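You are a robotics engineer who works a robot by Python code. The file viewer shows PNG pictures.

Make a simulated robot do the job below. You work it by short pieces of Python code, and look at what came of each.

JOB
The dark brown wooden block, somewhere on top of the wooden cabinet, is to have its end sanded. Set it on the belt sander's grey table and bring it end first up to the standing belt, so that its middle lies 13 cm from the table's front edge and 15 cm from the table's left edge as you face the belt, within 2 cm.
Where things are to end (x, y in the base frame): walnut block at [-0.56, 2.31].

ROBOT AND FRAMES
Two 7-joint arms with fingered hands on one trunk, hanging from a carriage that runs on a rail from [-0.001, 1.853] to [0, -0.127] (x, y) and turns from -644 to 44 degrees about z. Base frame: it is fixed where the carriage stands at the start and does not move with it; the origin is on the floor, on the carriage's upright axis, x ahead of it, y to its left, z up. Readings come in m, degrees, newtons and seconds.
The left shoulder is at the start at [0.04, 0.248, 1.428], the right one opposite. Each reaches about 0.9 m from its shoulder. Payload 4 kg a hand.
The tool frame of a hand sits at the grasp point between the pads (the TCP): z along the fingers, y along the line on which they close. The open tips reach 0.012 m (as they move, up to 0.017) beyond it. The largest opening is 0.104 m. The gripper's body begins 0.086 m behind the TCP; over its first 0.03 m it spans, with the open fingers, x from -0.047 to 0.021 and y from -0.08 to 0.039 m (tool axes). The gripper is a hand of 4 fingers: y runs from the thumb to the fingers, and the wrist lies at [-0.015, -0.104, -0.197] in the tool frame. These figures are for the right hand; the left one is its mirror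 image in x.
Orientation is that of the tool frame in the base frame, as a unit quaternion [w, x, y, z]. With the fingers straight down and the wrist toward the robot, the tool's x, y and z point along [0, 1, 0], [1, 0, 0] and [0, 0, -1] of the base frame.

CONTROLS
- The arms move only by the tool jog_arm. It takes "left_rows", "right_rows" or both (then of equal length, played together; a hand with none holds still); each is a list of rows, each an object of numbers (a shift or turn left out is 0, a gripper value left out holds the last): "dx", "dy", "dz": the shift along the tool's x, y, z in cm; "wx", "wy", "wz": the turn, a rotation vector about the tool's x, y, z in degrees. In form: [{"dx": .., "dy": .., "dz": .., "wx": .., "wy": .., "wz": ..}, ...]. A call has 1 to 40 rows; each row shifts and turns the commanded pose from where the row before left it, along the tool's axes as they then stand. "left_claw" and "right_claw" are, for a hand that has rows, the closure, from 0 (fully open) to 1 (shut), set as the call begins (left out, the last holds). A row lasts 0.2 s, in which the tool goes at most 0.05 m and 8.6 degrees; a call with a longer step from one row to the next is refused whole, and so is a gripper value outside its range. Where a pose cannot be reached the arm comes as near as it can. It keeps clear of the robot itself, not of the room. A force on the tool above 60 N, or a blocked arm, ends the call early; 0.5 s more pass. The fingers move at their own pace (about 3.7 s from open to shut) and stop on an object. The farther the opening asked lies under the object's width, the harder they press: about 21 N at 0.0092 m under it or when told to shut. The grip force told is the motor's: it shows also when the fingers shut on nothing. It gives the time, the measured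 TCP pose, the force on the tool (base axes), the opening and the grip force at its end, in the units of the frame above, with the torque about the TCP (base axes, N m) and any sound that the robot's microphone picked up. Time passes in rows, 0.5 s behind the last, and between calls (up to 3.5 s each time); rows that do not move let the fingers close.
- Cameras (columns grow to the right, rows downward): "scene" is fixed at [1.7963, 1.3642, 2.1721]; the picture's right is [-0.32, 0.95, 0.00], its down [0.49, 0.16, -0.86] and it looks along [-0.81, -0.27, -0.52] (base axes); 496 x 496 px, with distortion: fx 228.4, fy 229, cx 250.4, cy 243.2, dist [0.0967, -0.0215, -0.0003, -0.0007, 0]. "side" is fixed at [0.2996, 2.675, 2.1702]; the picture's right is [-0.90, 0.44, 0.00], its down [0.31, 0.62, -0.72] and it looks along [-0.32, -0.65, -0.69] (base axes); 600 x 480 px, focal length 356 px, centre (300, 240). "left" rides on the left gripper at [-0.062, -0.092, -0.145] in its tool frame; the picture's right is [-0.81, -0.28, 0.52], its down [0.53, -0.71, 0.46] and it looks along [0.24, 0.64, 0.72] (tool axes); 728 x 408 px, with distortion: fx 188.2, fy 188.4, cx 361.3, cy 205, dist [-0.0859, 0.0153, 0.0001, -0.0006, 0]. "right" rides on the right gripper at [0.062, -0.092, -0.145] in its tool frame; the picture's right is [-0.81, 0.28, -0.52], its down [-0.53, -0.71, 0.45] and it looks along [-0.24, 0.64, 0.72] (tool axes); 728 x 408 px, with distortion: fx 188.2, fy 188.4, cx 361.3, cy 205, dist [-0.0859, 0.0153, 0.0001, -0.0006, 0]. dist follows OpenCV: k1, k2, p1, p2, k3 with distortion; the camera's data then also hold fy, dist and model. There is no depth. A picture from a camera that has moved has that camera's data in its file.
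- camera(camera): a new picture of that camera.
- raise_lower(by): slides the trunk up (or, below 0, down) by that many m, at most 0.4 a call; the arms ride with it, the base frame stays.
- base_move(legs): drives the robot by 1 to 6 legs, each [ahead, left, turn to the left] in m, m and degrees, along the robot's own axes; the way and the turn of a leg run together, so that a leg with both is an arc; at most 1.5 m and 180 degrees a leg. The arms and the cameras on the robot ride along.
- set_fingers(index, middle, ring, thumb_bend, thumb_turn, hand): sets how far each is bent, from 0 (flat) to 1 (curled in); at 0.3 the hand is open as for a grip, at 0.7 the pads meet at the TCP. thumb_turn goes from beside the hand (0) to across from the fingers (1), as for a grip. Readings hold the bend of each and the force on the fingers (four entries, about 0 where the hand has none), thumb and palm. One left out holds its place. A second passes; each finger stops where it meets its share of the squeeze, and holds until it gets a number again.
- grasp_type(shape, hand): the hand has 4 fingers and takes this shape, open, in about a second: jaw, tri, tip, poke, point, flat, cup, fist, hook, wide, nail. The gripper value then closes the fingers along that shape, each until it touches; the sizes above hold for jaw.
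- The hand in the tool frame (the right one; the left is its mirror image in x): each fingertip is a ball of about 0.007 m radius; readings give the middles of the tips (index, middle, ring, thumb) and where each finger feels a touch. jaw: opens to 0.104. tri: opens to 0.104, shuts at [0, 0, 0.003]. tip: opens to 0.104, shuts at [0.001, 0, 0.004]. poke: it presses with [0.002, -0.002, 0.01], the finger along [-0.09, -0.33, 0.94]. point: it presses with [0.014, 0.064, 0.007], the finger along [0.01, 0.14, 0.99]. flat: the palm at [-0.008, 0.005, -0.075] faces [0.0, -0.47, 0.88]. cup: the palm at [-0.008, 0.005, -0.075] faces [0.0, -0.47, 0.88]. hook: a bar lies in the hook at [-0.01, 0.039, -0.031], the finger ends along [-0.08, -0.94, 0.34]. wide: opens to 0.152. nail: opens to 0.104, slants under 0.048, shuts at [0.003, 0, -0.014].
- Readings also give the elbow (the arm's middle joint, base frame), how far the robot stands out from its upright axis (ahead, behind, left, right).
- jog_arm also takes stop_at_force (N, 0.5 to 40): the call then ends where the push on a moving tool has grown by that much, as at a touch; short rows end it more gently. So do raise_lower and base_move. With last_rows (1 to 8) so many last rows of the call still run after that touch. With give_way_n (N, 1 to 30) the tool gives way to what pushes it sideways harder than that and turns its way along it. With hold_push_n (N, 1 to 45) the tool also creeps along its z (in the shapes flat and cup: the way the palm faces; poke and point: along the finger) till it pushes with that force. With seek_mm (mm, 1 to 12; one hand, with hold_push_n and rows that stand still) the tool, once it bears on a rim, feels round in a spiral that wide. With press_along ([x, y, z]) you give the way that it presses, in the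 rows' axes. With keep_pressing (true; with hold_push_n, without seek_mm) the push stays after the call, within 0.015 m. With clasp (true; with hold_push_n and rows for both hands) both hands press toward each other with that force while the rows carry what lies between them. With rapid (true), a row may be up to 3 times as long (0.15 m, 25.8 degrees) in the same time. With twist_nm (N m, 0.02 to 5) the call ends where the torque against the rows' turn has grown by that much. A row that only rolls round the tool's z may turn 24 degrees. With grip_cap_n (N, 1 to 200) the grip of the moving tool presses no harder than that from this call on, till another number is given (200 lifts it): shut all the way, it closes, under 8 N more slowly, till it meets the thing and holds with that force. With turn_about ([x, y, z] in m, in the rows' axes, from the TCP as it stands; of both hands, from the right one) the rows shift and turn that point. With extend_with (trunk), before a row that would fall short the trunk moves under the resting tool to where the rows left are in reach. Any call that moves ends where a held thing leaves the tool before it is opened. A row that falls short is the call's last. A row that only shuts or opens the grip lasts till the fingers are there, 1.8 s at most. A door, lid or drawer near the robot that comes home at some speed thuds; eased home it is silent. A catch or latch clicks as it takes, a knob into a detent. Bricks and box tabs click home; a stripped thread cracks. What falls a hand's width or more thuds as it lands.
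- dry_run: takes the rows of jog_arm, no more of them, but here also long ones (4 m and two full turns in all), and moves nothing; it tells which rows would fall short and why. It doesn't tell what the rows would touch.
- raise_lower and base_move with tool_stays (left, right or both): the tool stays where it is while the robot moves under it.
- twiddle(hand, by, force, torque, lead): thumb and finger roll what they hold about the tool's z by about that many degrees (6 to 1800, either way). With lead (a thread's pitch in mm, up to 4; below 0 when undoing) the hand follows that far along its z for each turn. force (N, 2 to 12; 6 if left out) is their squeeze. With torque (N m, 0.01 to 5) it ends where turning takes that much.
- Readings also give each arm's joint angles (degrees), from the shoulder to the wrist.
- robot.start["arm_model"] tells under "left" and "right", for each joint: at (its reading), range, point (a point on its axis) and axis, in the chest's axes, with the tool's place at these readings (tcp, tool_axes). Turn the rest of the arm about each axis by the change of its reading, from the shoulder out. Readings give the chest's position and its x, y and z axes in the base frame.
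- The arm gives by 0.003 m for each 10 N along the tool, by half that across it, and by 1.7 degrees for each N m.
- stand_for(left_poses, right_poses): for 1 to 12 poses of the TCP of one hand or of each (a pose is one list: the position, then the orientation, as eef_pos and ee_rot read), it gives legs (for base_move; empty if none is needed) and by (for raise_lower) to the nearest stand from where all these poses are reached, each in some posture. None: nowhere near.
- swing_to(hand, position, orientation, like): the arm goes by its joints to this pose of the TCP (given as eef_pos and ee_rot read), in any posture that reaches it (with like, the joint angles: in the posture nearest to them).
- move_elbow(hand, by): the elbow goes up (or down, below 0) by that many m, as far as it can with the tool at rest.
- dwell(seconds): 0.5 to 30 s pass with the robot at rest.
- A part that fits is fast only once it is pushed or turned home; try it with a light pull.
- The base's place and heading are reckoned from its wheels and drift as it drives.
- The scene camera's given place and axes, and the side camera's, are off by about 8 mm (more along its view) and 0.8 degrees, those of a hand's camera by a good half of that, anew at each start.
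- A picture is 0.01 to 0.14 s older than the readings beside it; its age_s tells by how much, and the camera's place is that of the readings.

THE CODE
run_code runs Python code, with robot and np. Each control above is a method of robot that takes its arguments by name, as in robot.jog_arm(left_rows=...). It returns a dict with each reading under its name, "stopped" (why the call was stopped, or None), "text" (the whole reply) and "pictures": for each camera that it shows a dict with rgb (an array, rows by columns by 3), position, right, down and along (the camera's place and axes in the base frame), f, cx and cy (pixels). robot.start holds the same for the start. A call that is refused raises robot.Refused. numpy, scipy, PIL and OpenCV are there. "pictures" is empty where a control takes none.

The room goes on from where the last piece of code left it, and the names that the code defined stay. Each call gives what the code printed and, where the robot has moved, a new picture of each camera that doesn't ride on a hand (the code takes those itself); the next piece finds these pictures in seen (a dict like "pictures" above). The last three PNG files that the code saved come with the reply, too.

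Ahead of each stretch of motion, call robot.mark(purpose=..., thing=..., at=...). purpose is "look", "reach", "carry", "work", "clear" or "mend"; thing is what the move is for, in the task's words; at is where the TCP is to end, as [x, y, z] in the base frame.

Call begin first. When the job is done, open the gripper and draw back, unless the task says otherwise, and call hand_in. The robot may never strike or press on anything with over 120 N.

Request:
begin()

```text
The code runs in /workdir/runs/start0.
t: 0.0
left_eef_pos: [0.511, -0.0331, 1.1015]
left_ee_rot: [-0.001, 0.708, 0.706, 0.0]
left_force: [1.1, 0.2, 0.0]
left_ft_torque: [0.0, 0.0, -0.03]
left_finger_gap: 0.1035
left_finger_force: 0.1
left_shape: jaw
left_bend: [0.3, 0.3, 0.3, 0.3, 0.97]
left_finger forces: [0.1, 0.0, 0.0, 0.0, 0.0, 0.0]
left_fingertips: [[-0.0063, 0.0579, 0.0032], [0.0108, 0.059, 0.0041], [0.0281, 0.0604, 0.0001], [-0.0006, -0.0589, 0.0018]]
left_joint angles: [37.9, 9.8, -56.5, 102.5, 6.1, -94.8, 57.3]
left_elbow: [0.2511, 0.2799, 1.1845]
right_eef_pos: [0.2991, -0.44, 1.154]
right_ee_rot: [-0.001, 0.707, 0.708, 0.001]
right_force: [-0.4, -0.1, -0.2]
right_ft_torque: [0.04, -0.01, 0.02]
right_finger_gap: 0.1038
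right_finger_force: 0.1
right_shape: jaw
right_bend: [0.3, 0.3, 0.3, 0.3, 0.97]
right_finger forces: [0.1, 0.0, 0.0, 0.0, 0.0, 0.0]
right_fingertips: [[0.0067, 0.0581, 0.003], [-0.0115, 0.0594, 0.0033], [-0.0281, 0.0588, 0.001], [0.0005, -0.0586, 0.0024]]
right_joint angles: [-38.9, 26.4, 50.1, 143.8, 55.4, -81.8, -2.7]
right_elbow: [-0.121, -0.4115, 1.1984]
trunk travel left (down, up): [-0.63, 0.133]
robot x, y, heading: [-0.002, 0.0012, -0.1]
stands out: [0.588, 0.197, 0.345, 0.51]
chest position: [0.0011, -0.0, 1.4274]
chest axes: [[1.0, 0.0, 0.0], [0.0, 1.0, 0.0], [0.0, 0.0, 1.0]]
at 0 s; pictures: scene, side
```

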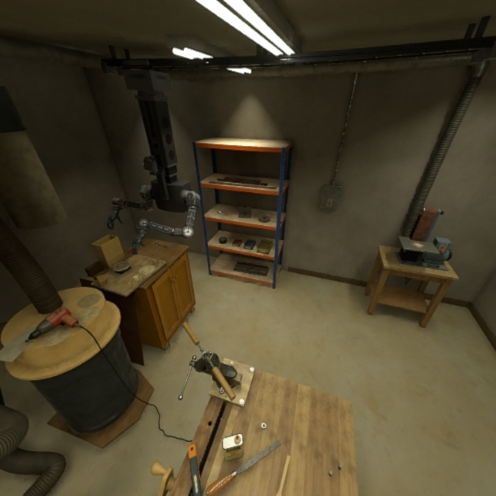

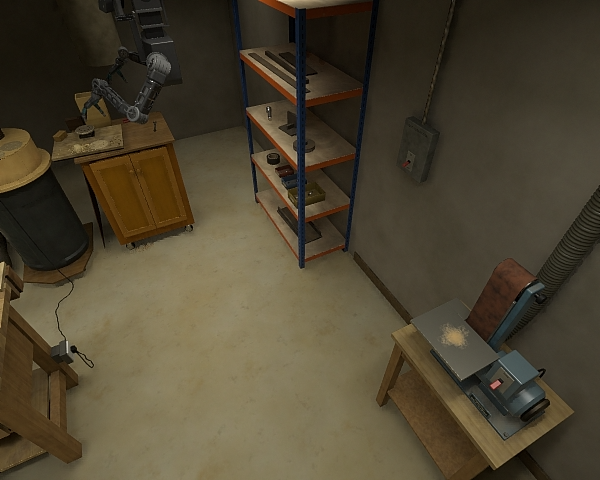

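```python
from PIL import Image
import cv2
print(robot.start.keys())
P0=robot.start['pictures']
for k,v in P0.items():
    print(k,{a:b for a,b in v.items() if a!='rgb'})
def save(img,name,box=None,s=1):
    im=Image.fromarray(np.asarray(img).astype(np.uint8))
    if box: im=im.crop(box)
    if s!=1: im=im.resize((int(im.width*s),int(im.height*s)),Image.BICUBIC)
    im.save(name)
L0=robot.camera(camera='left'); R0=robot.camera(camera='right')
print(L0.keys()); print(L0['text'])
save(L0['pictures']['left']['rgb'],'l.png',s=2)
save(R0['pictures']['right']['rgb'],'r.png',s=2)
save(P0['side']['rgb'],'s.png',box=(30,60,200,200),s=6)
print(robot.start['arm_model'])
```

```text
dict_keys(['stopped', 'text', 't', 'left_eef_pos', 'left_ee_rot', 'left_force', 'left_ft_torque', 'left_finger_gap', 'left_finger_force', 'left_shape', 'left_bend', 'left_finger forces', 'left_fingertips', 'left_joint angles', 'left_elbow', 'right_eef_pos', 'right_ee_rot', 'right_force', 'right_ft_torque', 'right_finger_gap', 'right_finger_force', 'right_shape', 'right_bend', 'right_finger forces', 'right_fingertips', 'right_joint angles', 'right_elbow', 'trunk travel left (down, up)', 'robot x, y, heading', 'stands out', 'chest position', 'chest axes', 'pictures', 'arm_model'])
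scene {'position': array([1.7963, 1.3642, 2.1721]), 'right': array([-0.3176,  0.9482,  0.    ]), 'down': array([ 0.4894,  0.1639, -0.8565]), 'along': array([-0.8121, -0.2721, -0.5161]), 'f': 228.4, 'cx': 250.4, 'cy': 243.2, 'fy': 229.0, 'dist': array([ 0.0967, -0.0215, -0.0003, -0.0007,  0.    ]), 'model': 'radial', 'age_s': 0.088}
right {'position': array([ 0.2071, -0.3771,  1.2988]), 'right': array([ 0.275 , -0.8114,  0.5157]), 'down': array([-0.7134, -0.5318, -0.4565]), 'along': array([ 0.6447, -0.2424, -0.725 ]), 'f': 188.2, 'cx': 361.3, 'cy': 205.0, 'fy': 188.4, 'dist': array([-0.0859,  0.0153,  0.0001, -0.0006,  0.    ]), 'model': 'radial', 'age_s': 0.112}
left {'position': array([ 0.4188, -0.0942,  1.2443]), 'right': array([-0.2745, -0.8104, -0.5176]), 'down': array([-0.714 ,  0.5323, -0.4547]), 'along': array([ 0.644 ,  0.2448, -0.7248]), 'f': 188.2, 'cx': 361.3, 'cy': 205.0, 'fy': 188.4, 'dist': array([-0.0859,  0.0153,  0.0001, -0.0006,  0.    ]), 'model': 'radial', 'age_s': 0.099}
side {'position': array([0.2996, 2.675 , 2.1702]), 'right': array([-0.8961,  0.4439,  0.    ]), 'down': array([ 0.3081,  0.6219, -0.72  ]), 'along': array([-0.3196, -0.6451, -0.694 ]), 'f': 355.7, 'cx': 300.0, 'cy': 240.0, 'age_s': 0.116}
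dict_keys(['stopped', 'text', 'taken', 'pictures'])
taken
{'left': {'at': [37.85, 9.76, -56.49, 102.48, 6.11, -94.78, 57.34], 'range': [[-66.0, 170.0], [-23.0, 147.0], [-147.0, 147.0], [2.0, 144.0], [-164.0, 164.0], [-115.0, 115.0], [-172.0, 172.0]], 'point': [[0.04, 0.1765, 0.0], [0.04, 0.2483, 0.0], [0.0989, 0.2648, -0.0757], [0.2523, 0.278, -0.2455], [0.3166, 0.1832, -0.2235], [0.4074, -0.0173, -0.1303], [0.4405, -0.0173, -0.1742]], 'axis': [[0.0, -1.0, 0.0], [0.7896, 0.0, 0.6137], [-0.6048, -0.1695, 0.7782], [-0.601, -0.544, -0.5856], [-0.3796, 0.839, -0.3899], [-0.6724, -0.5397, -0.5065], [-0.6016, -0.0002, 0.7988]], 'slides': [False, False, False, False, False, False, False], 'tcp': [0.5118, -0.0323, -0.3276], 'tool_axes': [[0.0, 1.0, 0.0002], [1.0, 0.0, -0.0003], [-0.0003, 0.0002, -1.0]]}, 'right': {'at': [-38.93, 26.41, 50.11, 143.81, 55.36, -81.83, -2.71], 'range': [[-66.0, 170.0], [-23.0, 147.0], [-147.0, 147.0], [2.0, 144.0], [-164.0, 164.0], [-115.0, 115.0], [-172.0, 172.0]], 'point': [[0.04, -0.1765, 0.0], [0.04, -0.2483, 0.0], [-0.0148, -0.2916, -0.0678], [-0.1207, -0.4137, -0.2303], [-0.0147, -0.4441, -0.1922], [0.1945, -0.4553, -0.0772], [0.2276, -0.4552, -0.1211]], 'axis': [[0.0, -1.0, 0.0], [-0.7779, 0.0, 0.6284], [-0.5628, -0.4448, -0.6967], [-0.4176, -0.5744, 0.7041], [0.8754, -0.0467, 0.4811], [-0.0371, -0.9989, -0.0295], [0.6016, 0.0012, -0.7988]], 'slides': [False, False, False, False, False, False, False], 'tcp': [0.2989, -0.44, -0.2745], 'tool_axes': [[-0.0007, 1.0, 0.001], [1.0, 0.0007, -0.0003], [-0.0003, 0.001, -1.0]]}}
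at 0 s; pictures: l.png, r.png, s.png
```

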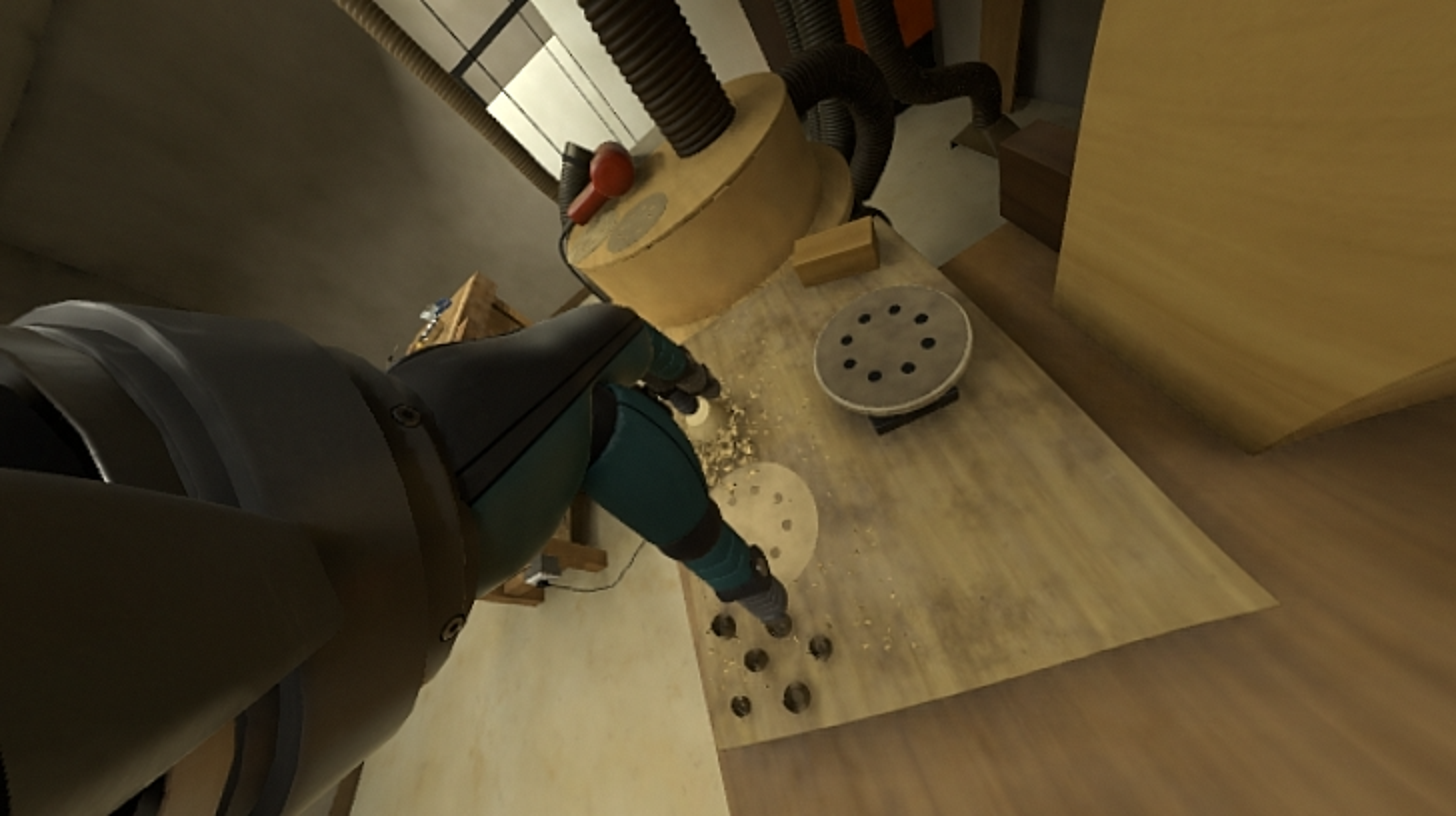

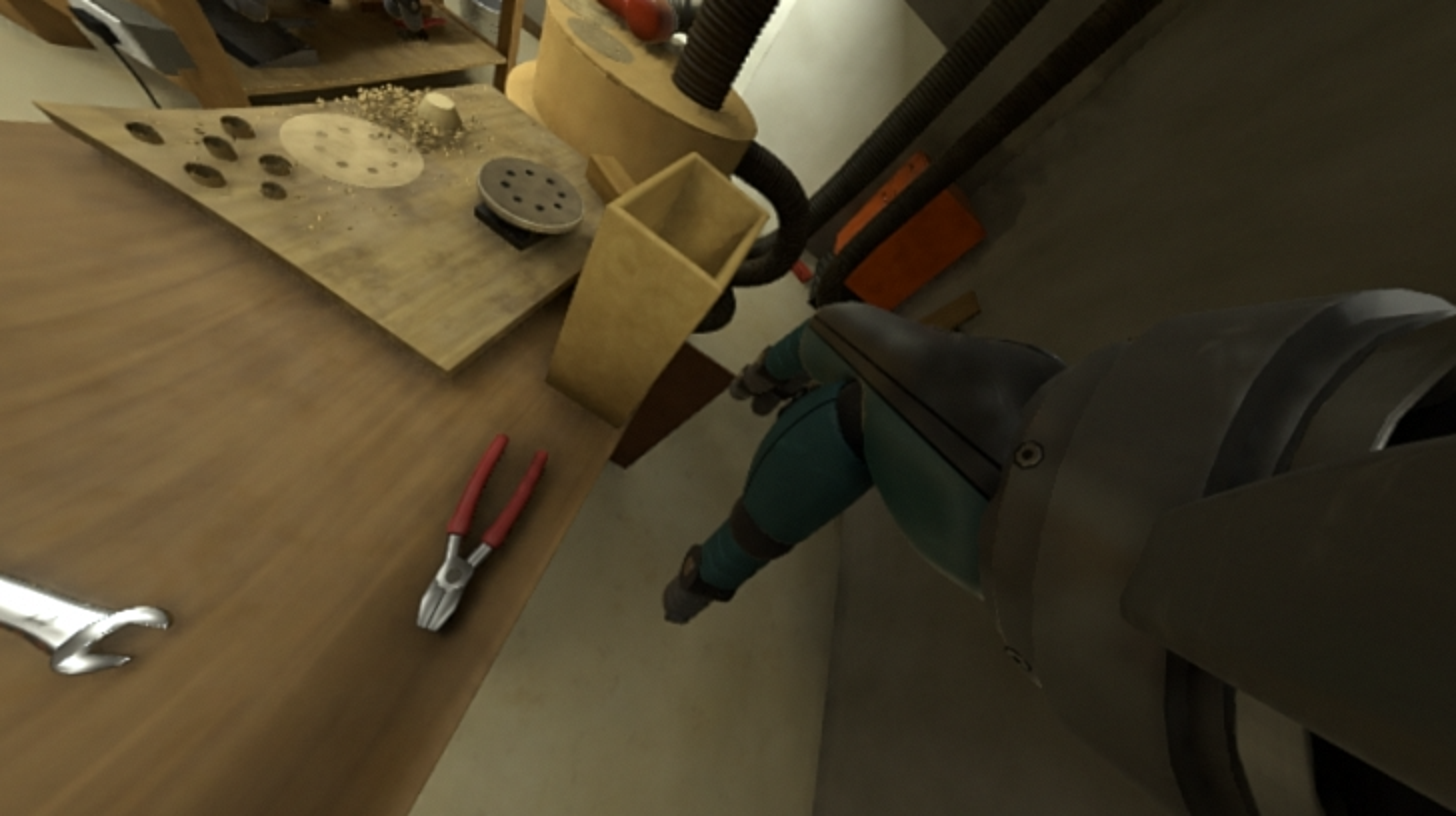

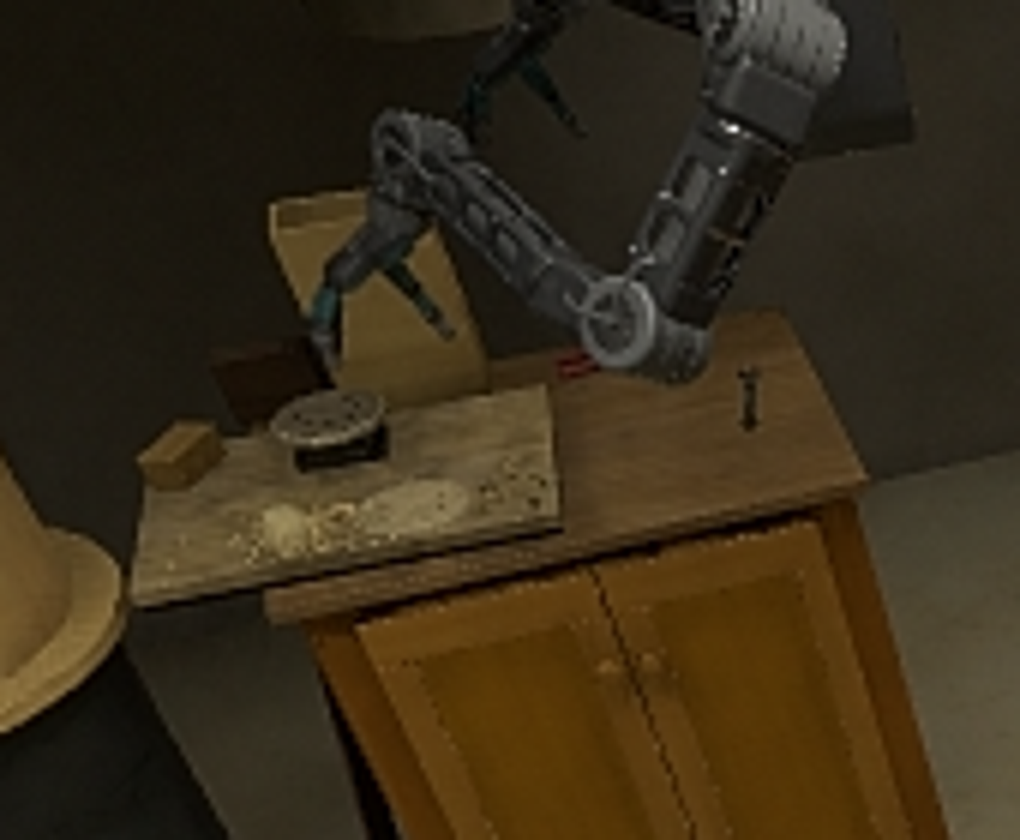

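```python
def gam(img,g=0.55):
    return (255*(np.asarray(img)/255.)**g)
PL=L0['pictures']['left'];PR=R0['pictures']['right']
def grid(img,name,box,s,step=10,g=0.55):
    from PIL import ImageDraw
    im=Image.fromarray(gam(img,g).astype(np.uint8)).crop(box)
    im=im.resize((int(im.width*s),int(im.height*s)),Image.BICUBIC)
    d=ImageDraw.Draw(im)
    for x in range((box[0]//step+1)*step,box[2],step):
        X=(x-box[0]+.5)*s
        d.line([(X,0),(X,8)],fill=(0,255,255)); d.text((X+2,8),str(x),fill=(0,255,255))
    for y in range((box[1]//step+1)*step,box[3],step):
        Y=(y-box[1]+.5)*s
        d.line([(0,Y),(8,Y)],fill=(0,255,255)); d.text((10,Y-4),str(y),fill=(0,255,255))
    im.save(name); return im
grid(P0['scene']['rgb'],'a.png',(70,210,180,310),9)
a=grid(PL['rgb'],'b.png',(450,30,570,160),7)
b=grid(PR['rgb'],'c.png',(270,140,400,260),7)
```

```text
at 0 s; pictures: a.png, b.png, c.png
```

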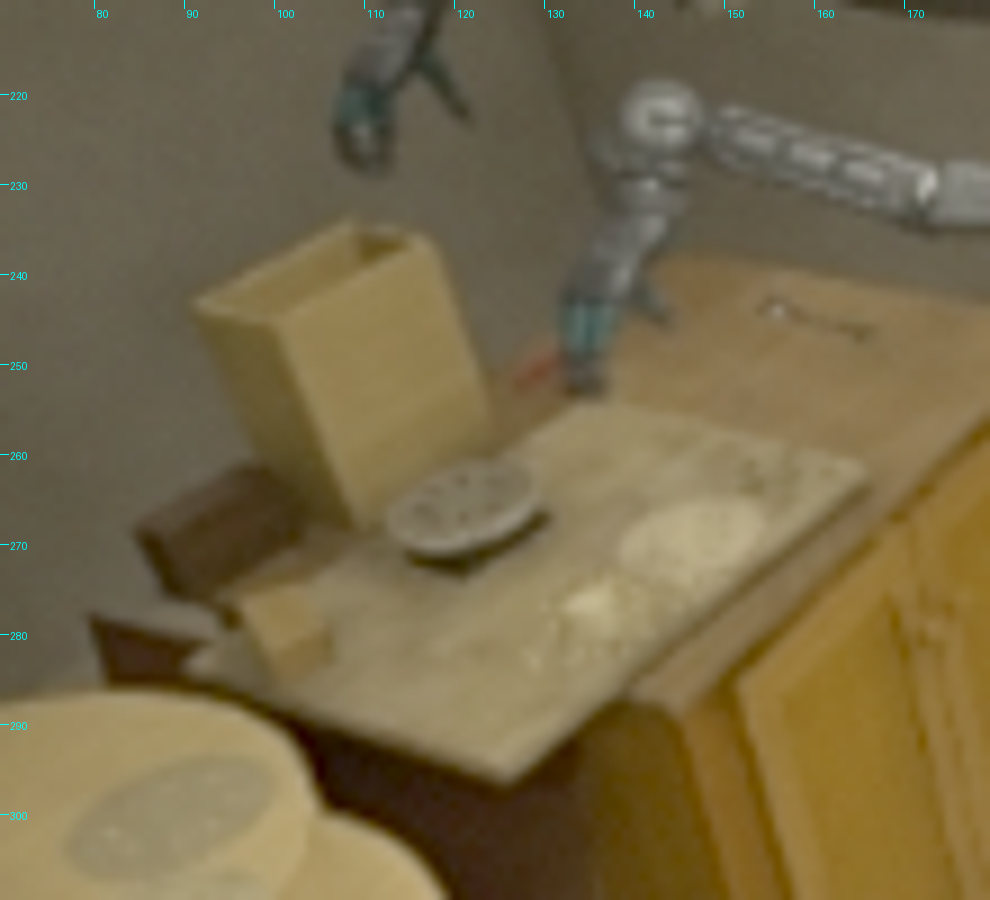

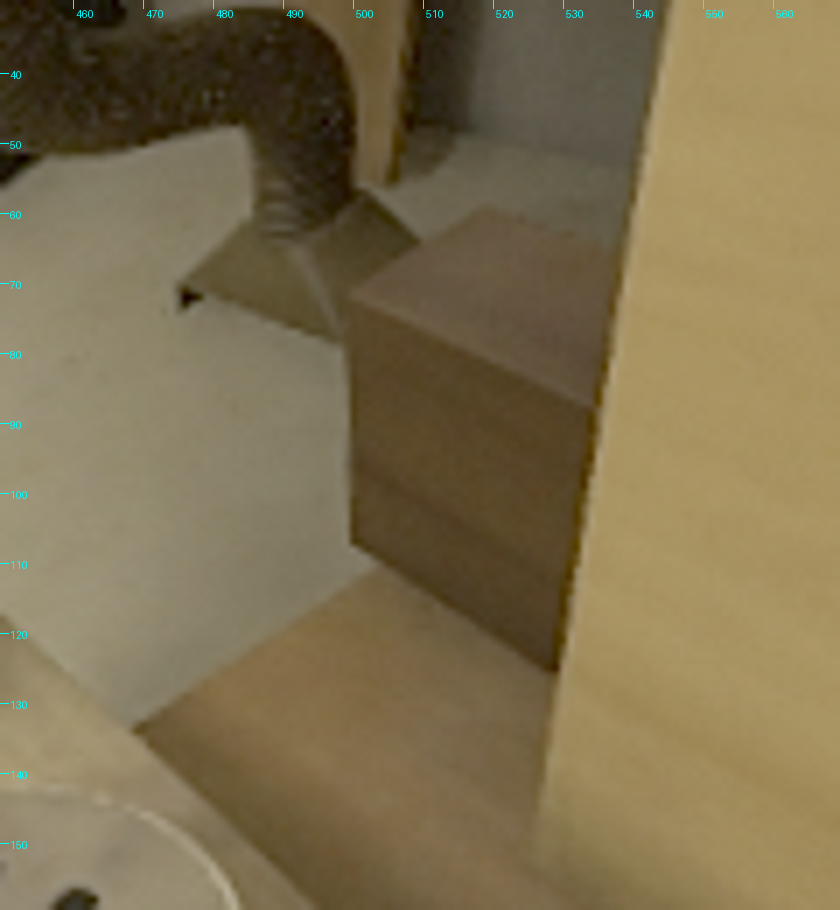

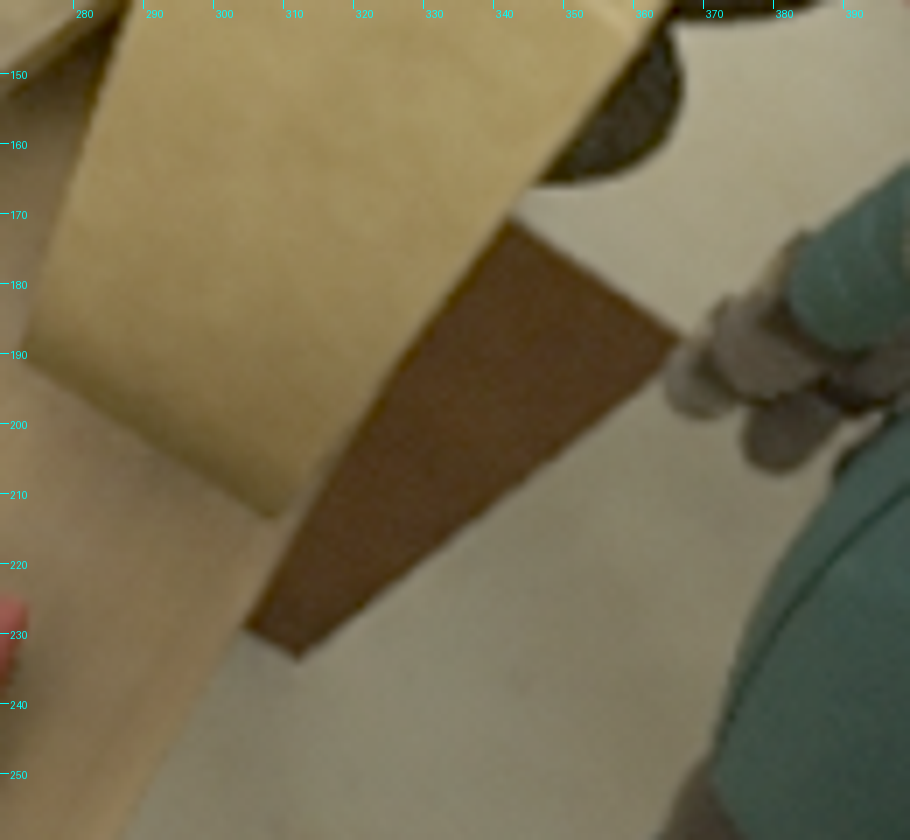

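```python
from scipy.spatial.transform import Rotation as Rot
from scipy.optimize import least_squares
np.set_printoptions(precision=4,suppress=True,linewidth=160)
def KD(c):
    K=np.array([[c['f'],0,c['cx']],[0,c.get('fy',c['f']),c['cy']],[0,0,1.]])
    return K,np.array(c.get('dist',np.zeros(5)),float)
def CR(c):
    M=np.stack([c['right'],c['down'],c['along']],1)
    u,s,vt=np.linalg.svd(M); return u@vt
def ray(c,uv):
    K,D=KD(c)
    p=cv2.undistortPointsIter(np.array([[uv]],float),K,D,None,None,(cv2.TERM_CRITERIA_COUNT|cv2.TERM_CRITERIA_EPS,200,1e-10))[0,0]
    d=CR(c)@np.array([p[0],p[1],1]); return np.array(c['position']),d/np.linalg.norm(d)
def proj(c,P):
    K,D=KD(c); P=np.atleast_2d(P).astype(float)
    q=(P-c['position'])@CR(c)
    return cv2.projectPoints(q,np.zeros(3),np.zeros(3),K,D)[0][:,0]
def onz(c,uv,z):
    o,d=ray(c,uv); return o+d*(z-o[2])/d[2]
def tri(*obs):
    A=np.zeros((3,3));b=np.zeros(3)
    for c,uv in obs:
        o,d=ray(c,uv); M=np.eye(3)-np.outer(d,d);A+=M;b+=M@o
    p=np.linalg.solve(A,b)
    return p,[np.round(proj(c,p)[0]-uv,1) for c,uv in obs]
SC=P0['scene'];SD=P0['side']
print('board near right corner',tri((PL,(639,301.5)),(PR,(224,185))))
print('board near left corner',tri((PL,(360,374.5)),(PR,(17,51))))
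print('box near bottom left',tri((PL,(627,226.5)),(PR,(273,190))))
print('disc centre',tri((PL,(444,171)),(PR,(266,94.5))))
print('block top far left corner',tri((PL,(499,71.5)),(SC,(88,270))), tri((PL,(499,71.5)),(SD,(65,121))))
print('block bottom far left corner',tri((PL,(499.5,107)),(SC,(91,276.5))), tri((PL,(499.5,107)),(SD,(69.5,131))))
grid(SD['rgb'],'a.png',(45,85,125,150),14,step=5)
grid(SC['rgb'],'b.png',(75,225,135,295),14,step=5)
grid(SD['rgb'],'c.png',(380,240,600,470),5)
```

```text
board near right corner (array([ 0.3809, -0.2285,  0.9361]), [array([-0.3, -1. ]), array([-0.5,  0.1])])
board near left corner (array([0.4057, 0.1093, 0.9387]), [array([-0.9,  2. ]), array([5.9, 2.3])])
box near bottom left (array([ 0.4422, -0.2985,  0.9122]), [array([-0.1, -0.9]), array([-0.5,  0.2])])
disc centre (array([ 0.6065, -0.1566,  0.9932]), [array([-0. , -0.1]), array([-0.,  0.])])
block top far left corner (array([ 0.75  , -0.3735,  0.9828]), [array([ 1.4, -3.5]), array([0.7, 0.5])]) (array([ 0.7518, -0.3725,  0.9702]), [array([0.3, 2.6]), array([-0.6, -0.5])])
block bottom far left corner (array([ 0.7455, -0.3733,  0.9083]), [array([ 2.3, -5.9]), array([1.5, 0.8])]) (array([ 0.7529, -0.3742,  0.8866]), [array([0.2, 0.7]), array([-0.2, -0.1])])
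at 0 s; pictures: a.png, b.png, c.png
```

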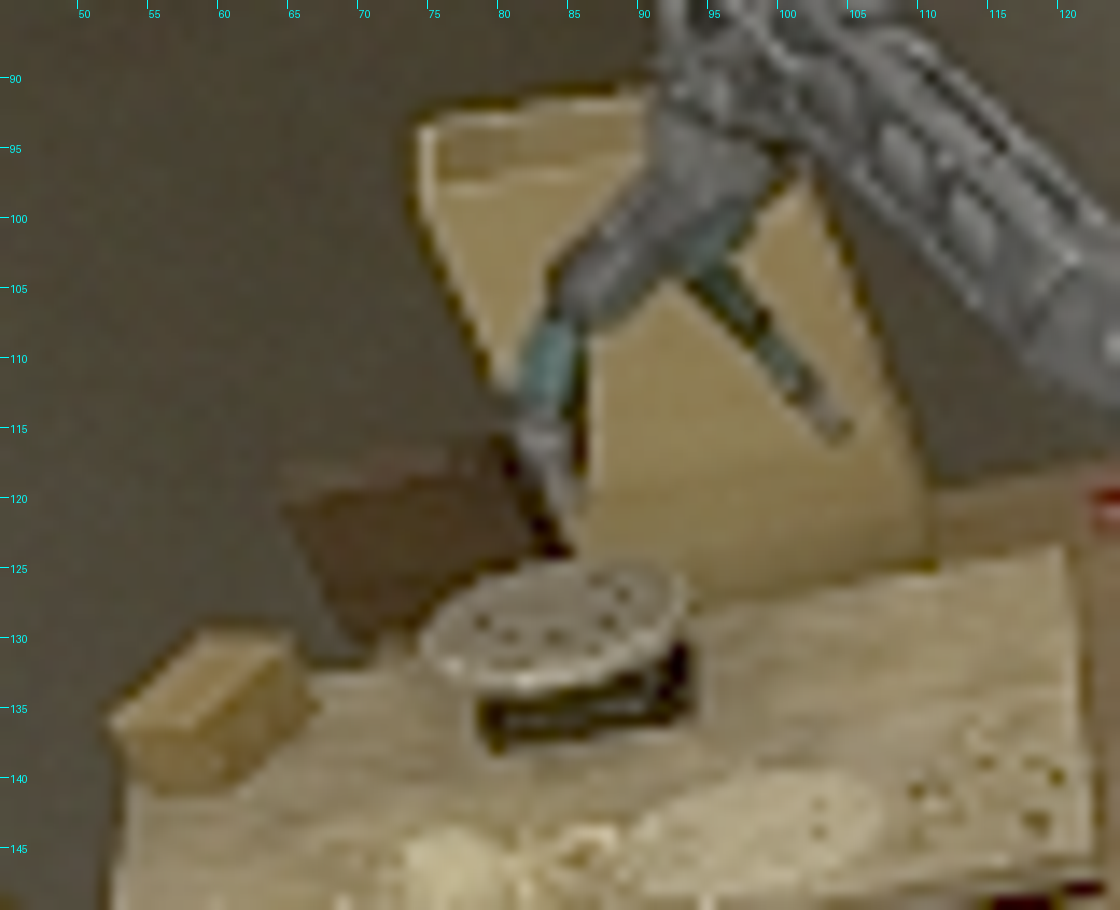

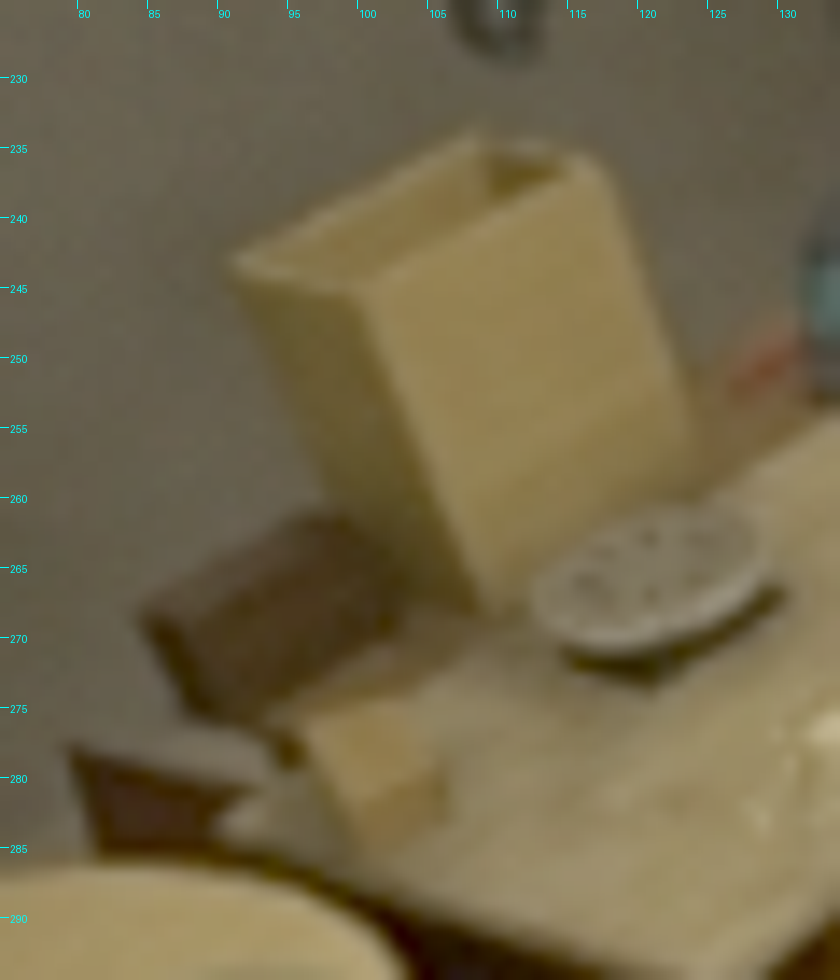

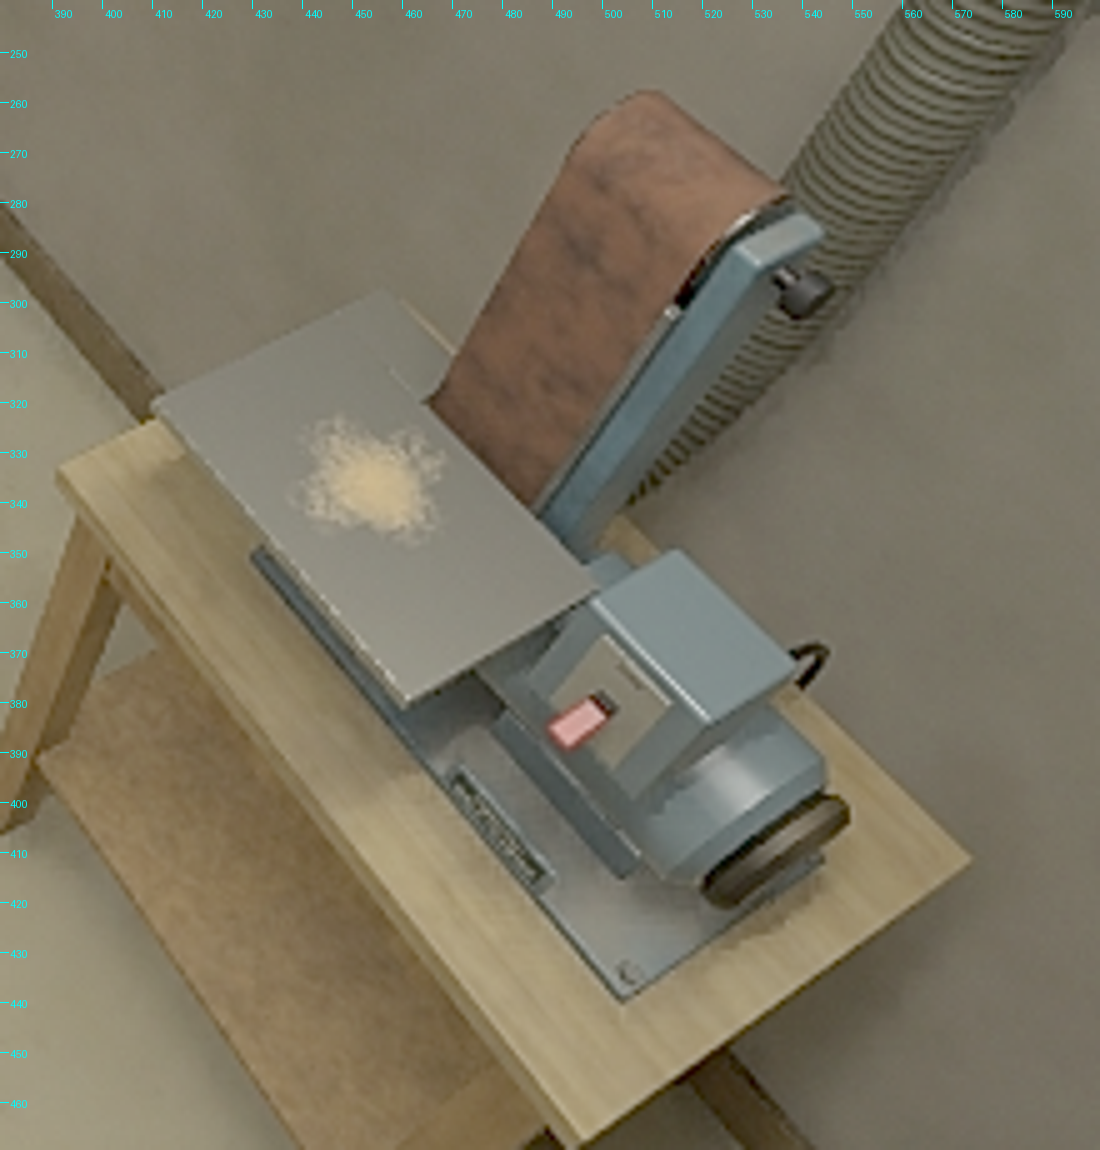

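```python
grid(SC['rgb'],'a.png',(370,195,470,290),10,step=5)
grid(PR['rgb'],'b.png',(260,60,400,230),6,step=10)
grid(PL['rgb'],'c.png',(380,0,728,320),3,step=20)
```

```text
at 0 s; pictures: a.png, b.png, c.png
```

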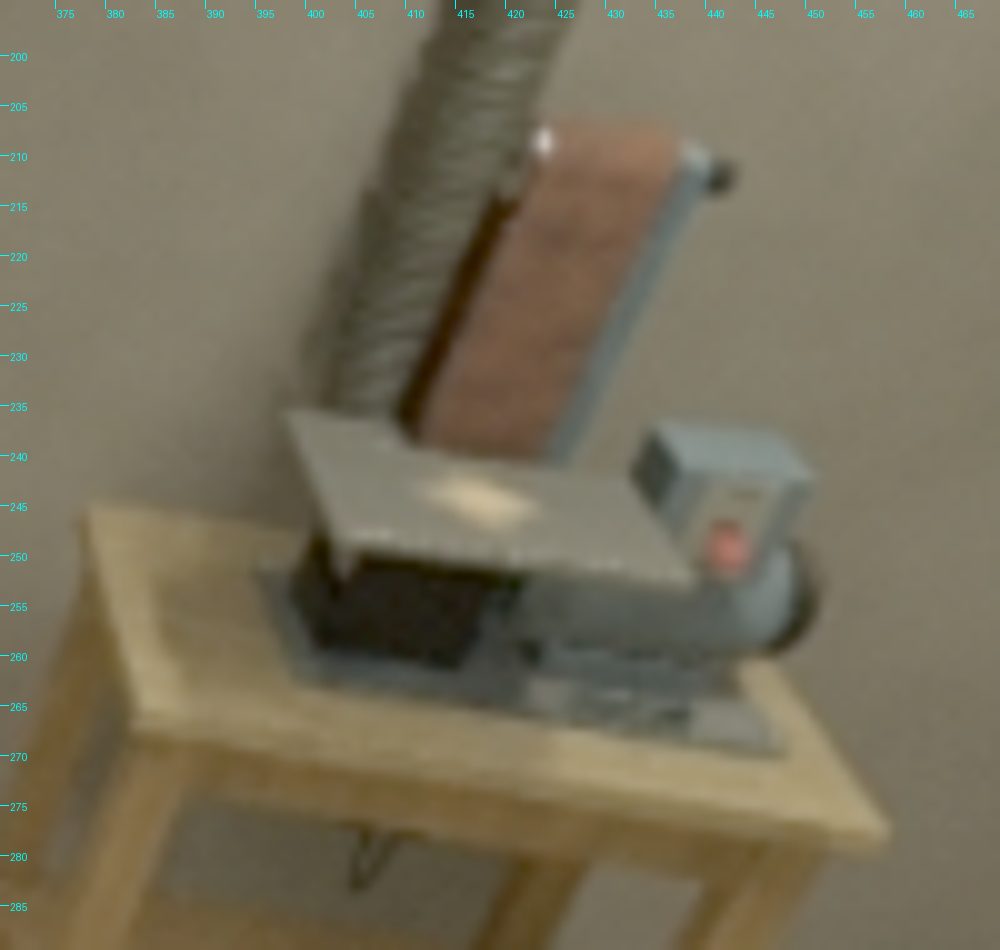

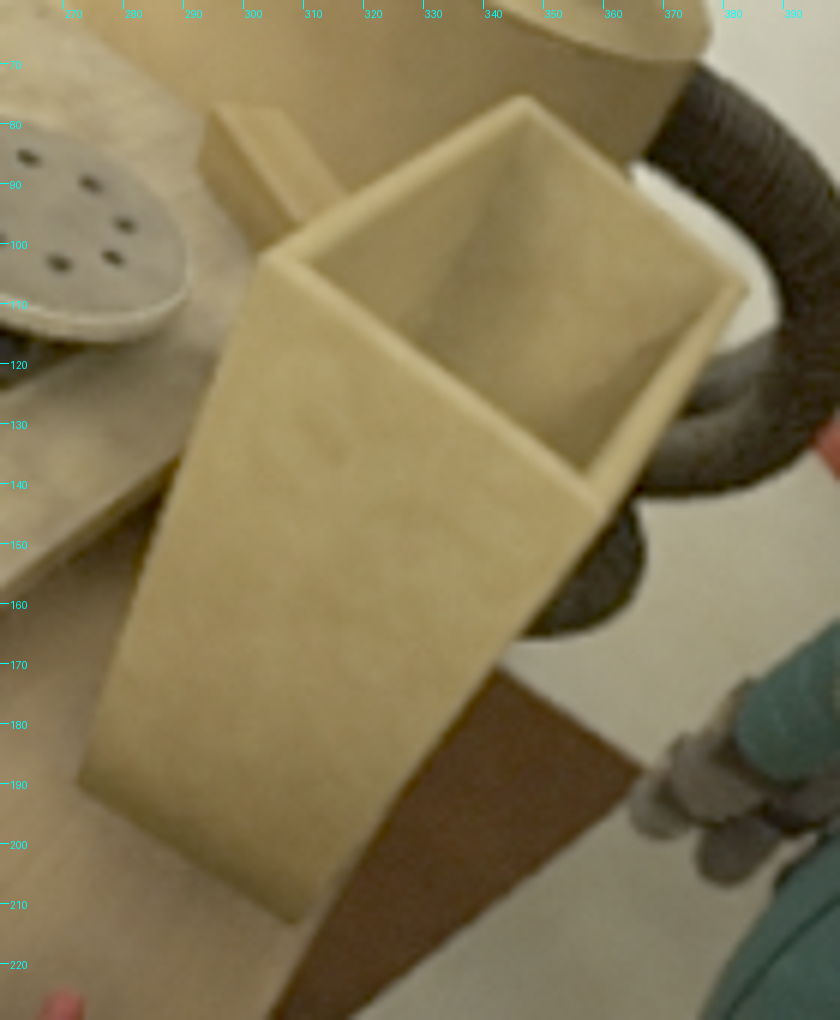

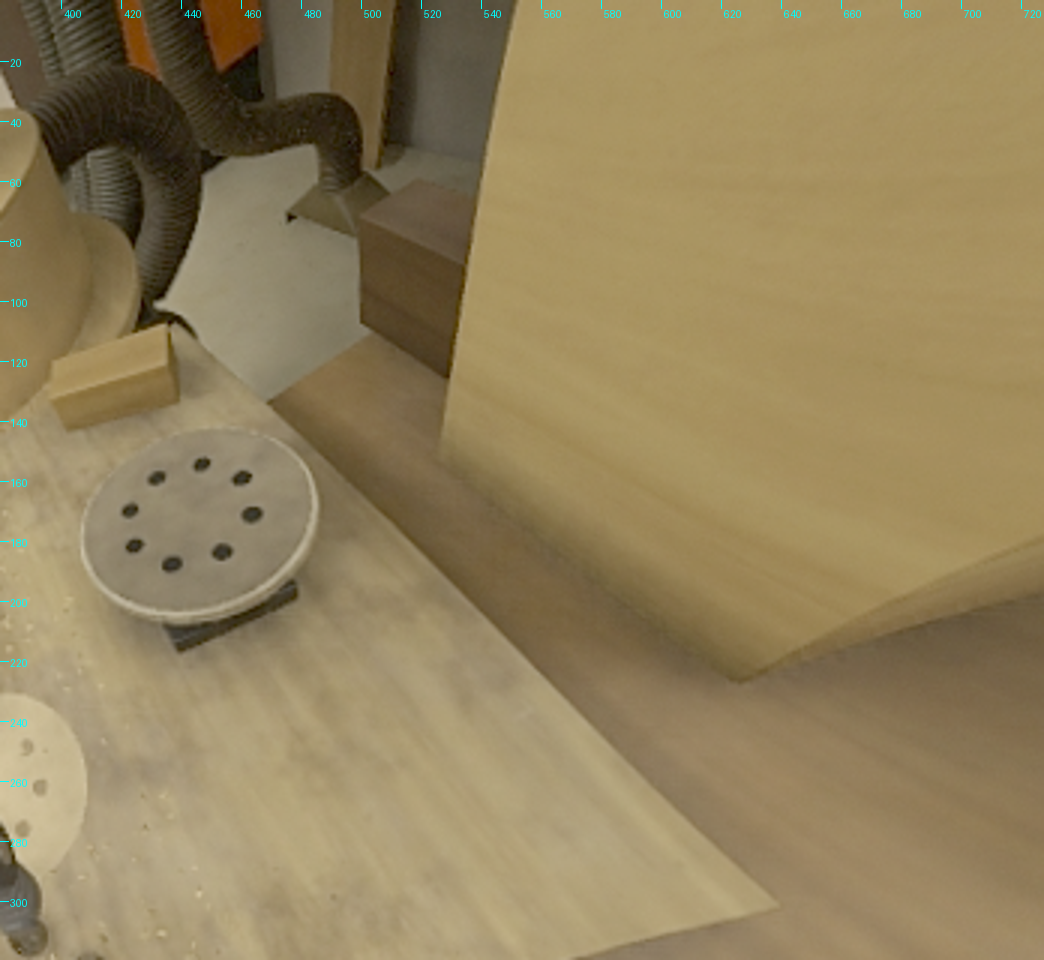

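```python
def adj(c,d):
    c2=dict(c); M=Rot.from_rotvec(d[3:6]).as_matrix()@CR(c)
    c2['position']=np.array(c['position'])+d[:3]; c2['right'],c2['down'],c2['along']=M.T
    return c2
def q2R(q): return Rot.from_quat([q[1],q[2],q[3],q[0]]).as_matrix()
def R2q(R):
    q=Rot.from_matrix(R).as_quat(); return [q[3],q[0],q[1],q[2]]
def Rz(a): return Rot.from_euler('z',a,degrees=True).as_matrix()
def boxpt(b,z0,s):  # b: cx,cy,yaw,L,W,H
    return np.array([b[0],b[1],z0])+Rz(b[2])@np.array([s[0]*b[3]/2,s[1]*b[4]/2,s[2]*b[5]])
cams={'PL':PL,'PR':PR,'SC':SC,'SD':SD}
boxobs={(-1,1,1):{'PR':(303,102),'SC':(117.5,236)},(-1,-1,1):{'PR':(360,144),'SC':(108.5,234)},
(1,1,1):{'PR':(347,75),'SC':(100.5,245),'SD':(74.5,98.5)},(1,-1,1):{'PR':(384.5,107.5),'SC':(90.5,243),'SD':(74.3,93)},
(-1,1,0):{'PR':(272.5,190),'PL':(627,226.5),'SC':(124.5,257)},(-1,-1,0):{'PR':(309,214)},(1,1,0):{'PL':(526,153),'SC':(109.5,268.5)}}
blkobs={(1,1,1):{'PL':(499,71.5),'SC':(88,269),'SD':(64.5,121)},(1,-1,1):{'PL':(519,59),'SC':(84,268),'SD':(64.3,118)},(1,1,0):{'PL':(499.5,107),'SC':(91.5,277),'SD':(69.5,131)},
(-1,1,0):{'SC':(103.5,269)},(-1,-1,1):{'SC':(96.5,261)}}
free=[{'PL':(639,301.5),'PR':(224,185),'SD':(120.5,123.3)},{'PL':(360,374.5),'PR':(17,51),'SD':(122.7,146),'SC':(165.5,261)},
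{'SC':(126,295),'SD':(52.3,158),'PR':(243,42)},
{'PL':(444,171),'PR':(266,94.5),'SD':(84.2,128),'SC':(120.7,265)},
{'SD':(409.5,319.5),'SC':(403.5,247.5)},{'SD':(461,379),'SC':(439,252)},{'SD':(455.5,297),'SC':(398,235.3)},
{'SD':(391,333.5),'SC':(383,265)},{'SD':(495,469),'SC':(458.5,277)},{'SD':(495,384),'SC':(442,249)},{'SD':(541,298),'SC':(441.5,212)}]
S=robot.start
def tips(S,h): return np.array(S[h+'_eef_pos'])+np.array(S[h+'_fingertips'])@q2R(S[h+'_ee_rot']).T
known=[(tips(S,'left')[3],{'SD':(104.2,115)}),(tips(S,'right')[3],{'SD':(126,81.7),'SC':(121,222)})]
f0=np.array([tri(*[(cams[k],v) for k,v in o.items()])[0] for o in free])
def unpack(x):
    cs={k:adj(c,x[6*i:6*i+6]) for i,(k,c) in enumerate(cams.items())}
    return cs,x[24],x[25:31],x[31:37],x[37:].reshape(-1,3)
def res(x):
    cs,z0,bx,bl,fp=unpack(x); r=[]
    for i,k in enumerate(cams):
        s=0.55 if k[0]=='P' else 1
        r+=list(x[6*i:6*i+3]/(0.006*s))+list(x[6*i+3:6*i+6]/np.radians(0.55*s))
    def add(p,o):
        for k,uv in o.items(): r.extend((proj(cs[k],p)[0]-uv)/0.6)
    for s,o in boxobs.items(): add(boxpt(bx,z0,s),o)
    for s,o in blkobs.items(): add(boxpt(bl,z0,s),o)
    for p,o in zip(fp,free): add(p,o)
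    for p,o in known: add(p,o)
    for a,b in [(0,1),(1,2),(4,5),(4,6),(7,8)]: r.append((fp[a,2]-fp[b,2])/0.001)
    return np.array(r)
x0=np.r_[np.zeros(24),0.91,[0.53,-0.35,0,0.18,0.09,0.22],[0.69,-0.39,0,0.12,0.045,0.07],f0.ravel()]
sol=least_squares(res,x0,loss='soft_l1',x_scale='jac')
cs,z0,bx,bl,fp=unpack(sol.x)
print(sol.x[:24].reshape(4,6)*[1,1,1,57.3,57.3,57.3]);print(z0,bx,bl);print(fp);print(np.round(sol.fun,1))
cov=np.linalg.inv(sol.jac.T@sol.jac);print(np.sqrt(np.diag(cov))[24:37])
zt=fp[4,2]
for n,uv in [('br',(500,356.5)),('beltL',(465.5,320)),('beltR',(485,340.5))]: print(n,onz(cs['SD'],uv,zt))
```

```text
[[ 0.0013  0.0013  0.0009  0.3053  0.0965  0.4661]
 [-0.0017 -0.0002 -0.0014 -0.2559  0.0293 -0.0816]
 [-0.0001 -0.0003  0.0017  0.2828 -0.4757 -0.7005]
 [-0.0002 -0.0009 -0.0012 -0.0797 -0.241  -0.2348]]
0.9034325383477194 [ 0.5259 -0.3505 -1.8514  0.1665  0.097   0.2368] [ 0.6855 -0.3713 -3.8258  0.1085  0.0392  0.0823]
[[ 0.3814 -0.2286  0.9294]
 [ 0.4062  0.1177  0.9294]
 [ 0.8457  0.0845  0.9293]
 [ 0.615  -0.1544  0.9838]
 [-0.4284  2.1626  0.9796]
 [-0.4323  2.4308  0.9796]
 [-0.6674  2.1617  0.9796]
 [-0.4614  2.0732  0.7245]
 [-0.4577  2.6734  0.7246]
 [-0.5371  2.4919  0.9581]
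 [-0.6637  2.4092  1.2708]]
[ 0.4  0.4  0.3  1.   0.3  1.5 -0.5 -0.1 -0.4 -0.8  0.1 -0.3 -0.  -0.   0.3  0.5 -0.9 -1.3 -0.  -0.1 -0.2 -0.1 -0.4 -0.4  0.4 -0.4 -0.5 -0.1  0.3  1.6 -0.4
  0.1 -0.9 -0.  -0.4  0.8  0.2  0.2  0.3 -1.5  0.4  0.6  0.4  1.2 -0.2  0.5 -0.2  0.2  0.9  1.7 -0.7 -0.5  0.7 -1.   0.3 -0.   0.1  0.4 -0.8 -0.2 -0.4 -1.3
  0.   0.2 -0.2 -0.4  0.5  0.  -0.2  0.2 -0.4 -0.4 -0.3 -0.7 -0.3  0.1 -0.  -1.   0.2 -0.5 -1.   0.1 -0.3  1.5 -0.3  0.3  0.1  0.1 -0.1 -1.1  1.4  0.6 -0.4
 -1.6 -0.3  0.5 -0.1  0.  -0.2  0.2  0.8  0.   0.4  0.2  0.8 -0.9 -0.1  0.2 -0.1 -0.5  0.   0.1 -0.1 -0.  -0.   0.1 -0.1 -0.2 -0.1 -0.4  0.7  0.1  0.2 -0.2
 -0.   1.7  0.  -0.1  0.1  0.1 -0.   0.2 -0.2 -0.7 -0.2 -0.8  0.1  0.1  0.8  1.1  0.   0.1 -0.  -0.  -0.1]
[0.0033 0.0024 0.0029 0.3991 0.0017 0.0013 0.0022 0.0035 0.0043 2.3184 0.0051 0.0015 0.0016]
br [-0.6181  2.4315  0.9796]
beltL [-0.6219  2.2623  0.9796]
beltR [-0.6201  2.361   0.9796]
at 0 s; pictures: none, as the robot has not moved
```

```python
SDc,SCc,PRc,PLc=cs['SD'],cs['SC'],cs['PR'],cs['PL']
for n,uv in [('shelf front post +y',(302,268)),('shelf back post +y',(346,251)),('shelf front post -y',(257,203)),('wall base',(355,258)),('wall base2',(405,322)),('-y wall',(175,139)),('-y wall',(243,125))]:
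    print(n,onz(SDc,uv,0))
for n,uv in [('shelf front +y',(274,289)),('shelf front -y',(210,276)),('corner',(470,308)),('+y wall',(495,346))]: print(n,onz(SCc,uv,0))
print('wall from R',onz(PRc,(420,260),0),onz(PRc,(407,405),0))
print('switch box',tri((SDc,(409,160)),(SCc,(329,202))))
print('cabinet edge',onz(PRc,(205,407),z0),onz(PRc,(304,229),z0),onz(PLc,(468.5,133.5),z0),onz(PLc,(504,110),z0))
def Rtool(tilt=0,yaw=0):
    R=np.array([[-1,0,0],[0,1,0],[0,0,-1.]]).T
    return Rz(yaw)@Rot.from_euler('y',tilt,degrees=True).as_matrix()@R
for t in (-10,0,10):
    R=Rtool(t,-3); print(t,R@[-0.015,-0.104,-0.197])
    print(robot.stand_for(right_poses=[[0.695,-0.372,0.96]+R2q(R),[0.70,-0.372,1.1]+R2q(R)])['text'])
    R=Rtool(t,0)
    print(robot.stand_for(right_poses=[[-0.55,2.31,1.037]+R2q(R),[-0.50,2.31,1.12]+R2q(R)])['text'])
grid(SD['rgb'],'a.png',(60,0,200,130),7,step=10,g=0.45)
grid(SC['rgb'],'b.png',(90,150,220,270),8,step=10,g=0.45)
```

```text
shelf front post +y [-0.5659  0.9602  0.    ]
shelf back post +y [-0.9866  0.9572  0.    ]
shelf front post -y [-0.5549 -0.0004  0.    ]
wall base [-1.0103  1.0605  0.    ]
wall base2 [-0.9869  1.7431  0.    ]
-y wall [-0.1184 -1.6675  0.    ]
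-y wall [-1.0055 -1.6384  0.    ]
shelf front +y [-0.5337  0.9585  0.    ]
shelf front -y [-0.5131  0.0043  0.    ]
corner [-0.977   3.2279  0.    ]
+y wall [-0.4554  3.2284  0.    ]
wall from R [ 1.1752 -1.613   0.    ] [ 0.0687 -1.6413  0.    ]
switch box (array([-0.9486,  1.458 ,  1.16  ]), [array([-0.2,  0.9]), array([-0.1, -0.4])])
cabinet edge [ 0.0982 -0.4071  0.9034] [ 0.4011 -0.405   0.9034] [ 0.7258 -0.2672  0.9034] [ 0.7263 -0.3545  0.9034]
-10 [-0.0249 -0.1028  0.1966]
legs: [[0.0001, -0.1238, 0.0], [0.0, 0.0, 30.0]]
by: -0.2
legs: None
by: None
0 [ 0.0095 -0.1046  0.197 ]
legs: [[0.0001, -0.1238, 0.0], [0.0, 0.0, 60.0]]
by: -0.2
legs: None
by: None
10 [ 0.0435 -0.1064  0.1914]
legs: [[0.0001, -0.1238, 0.0], [0.0, 0.0, 60.0]]
by: -0.2
legs: None
by: None
at 0 s; pictures: scene, side, a.png, b.png
```

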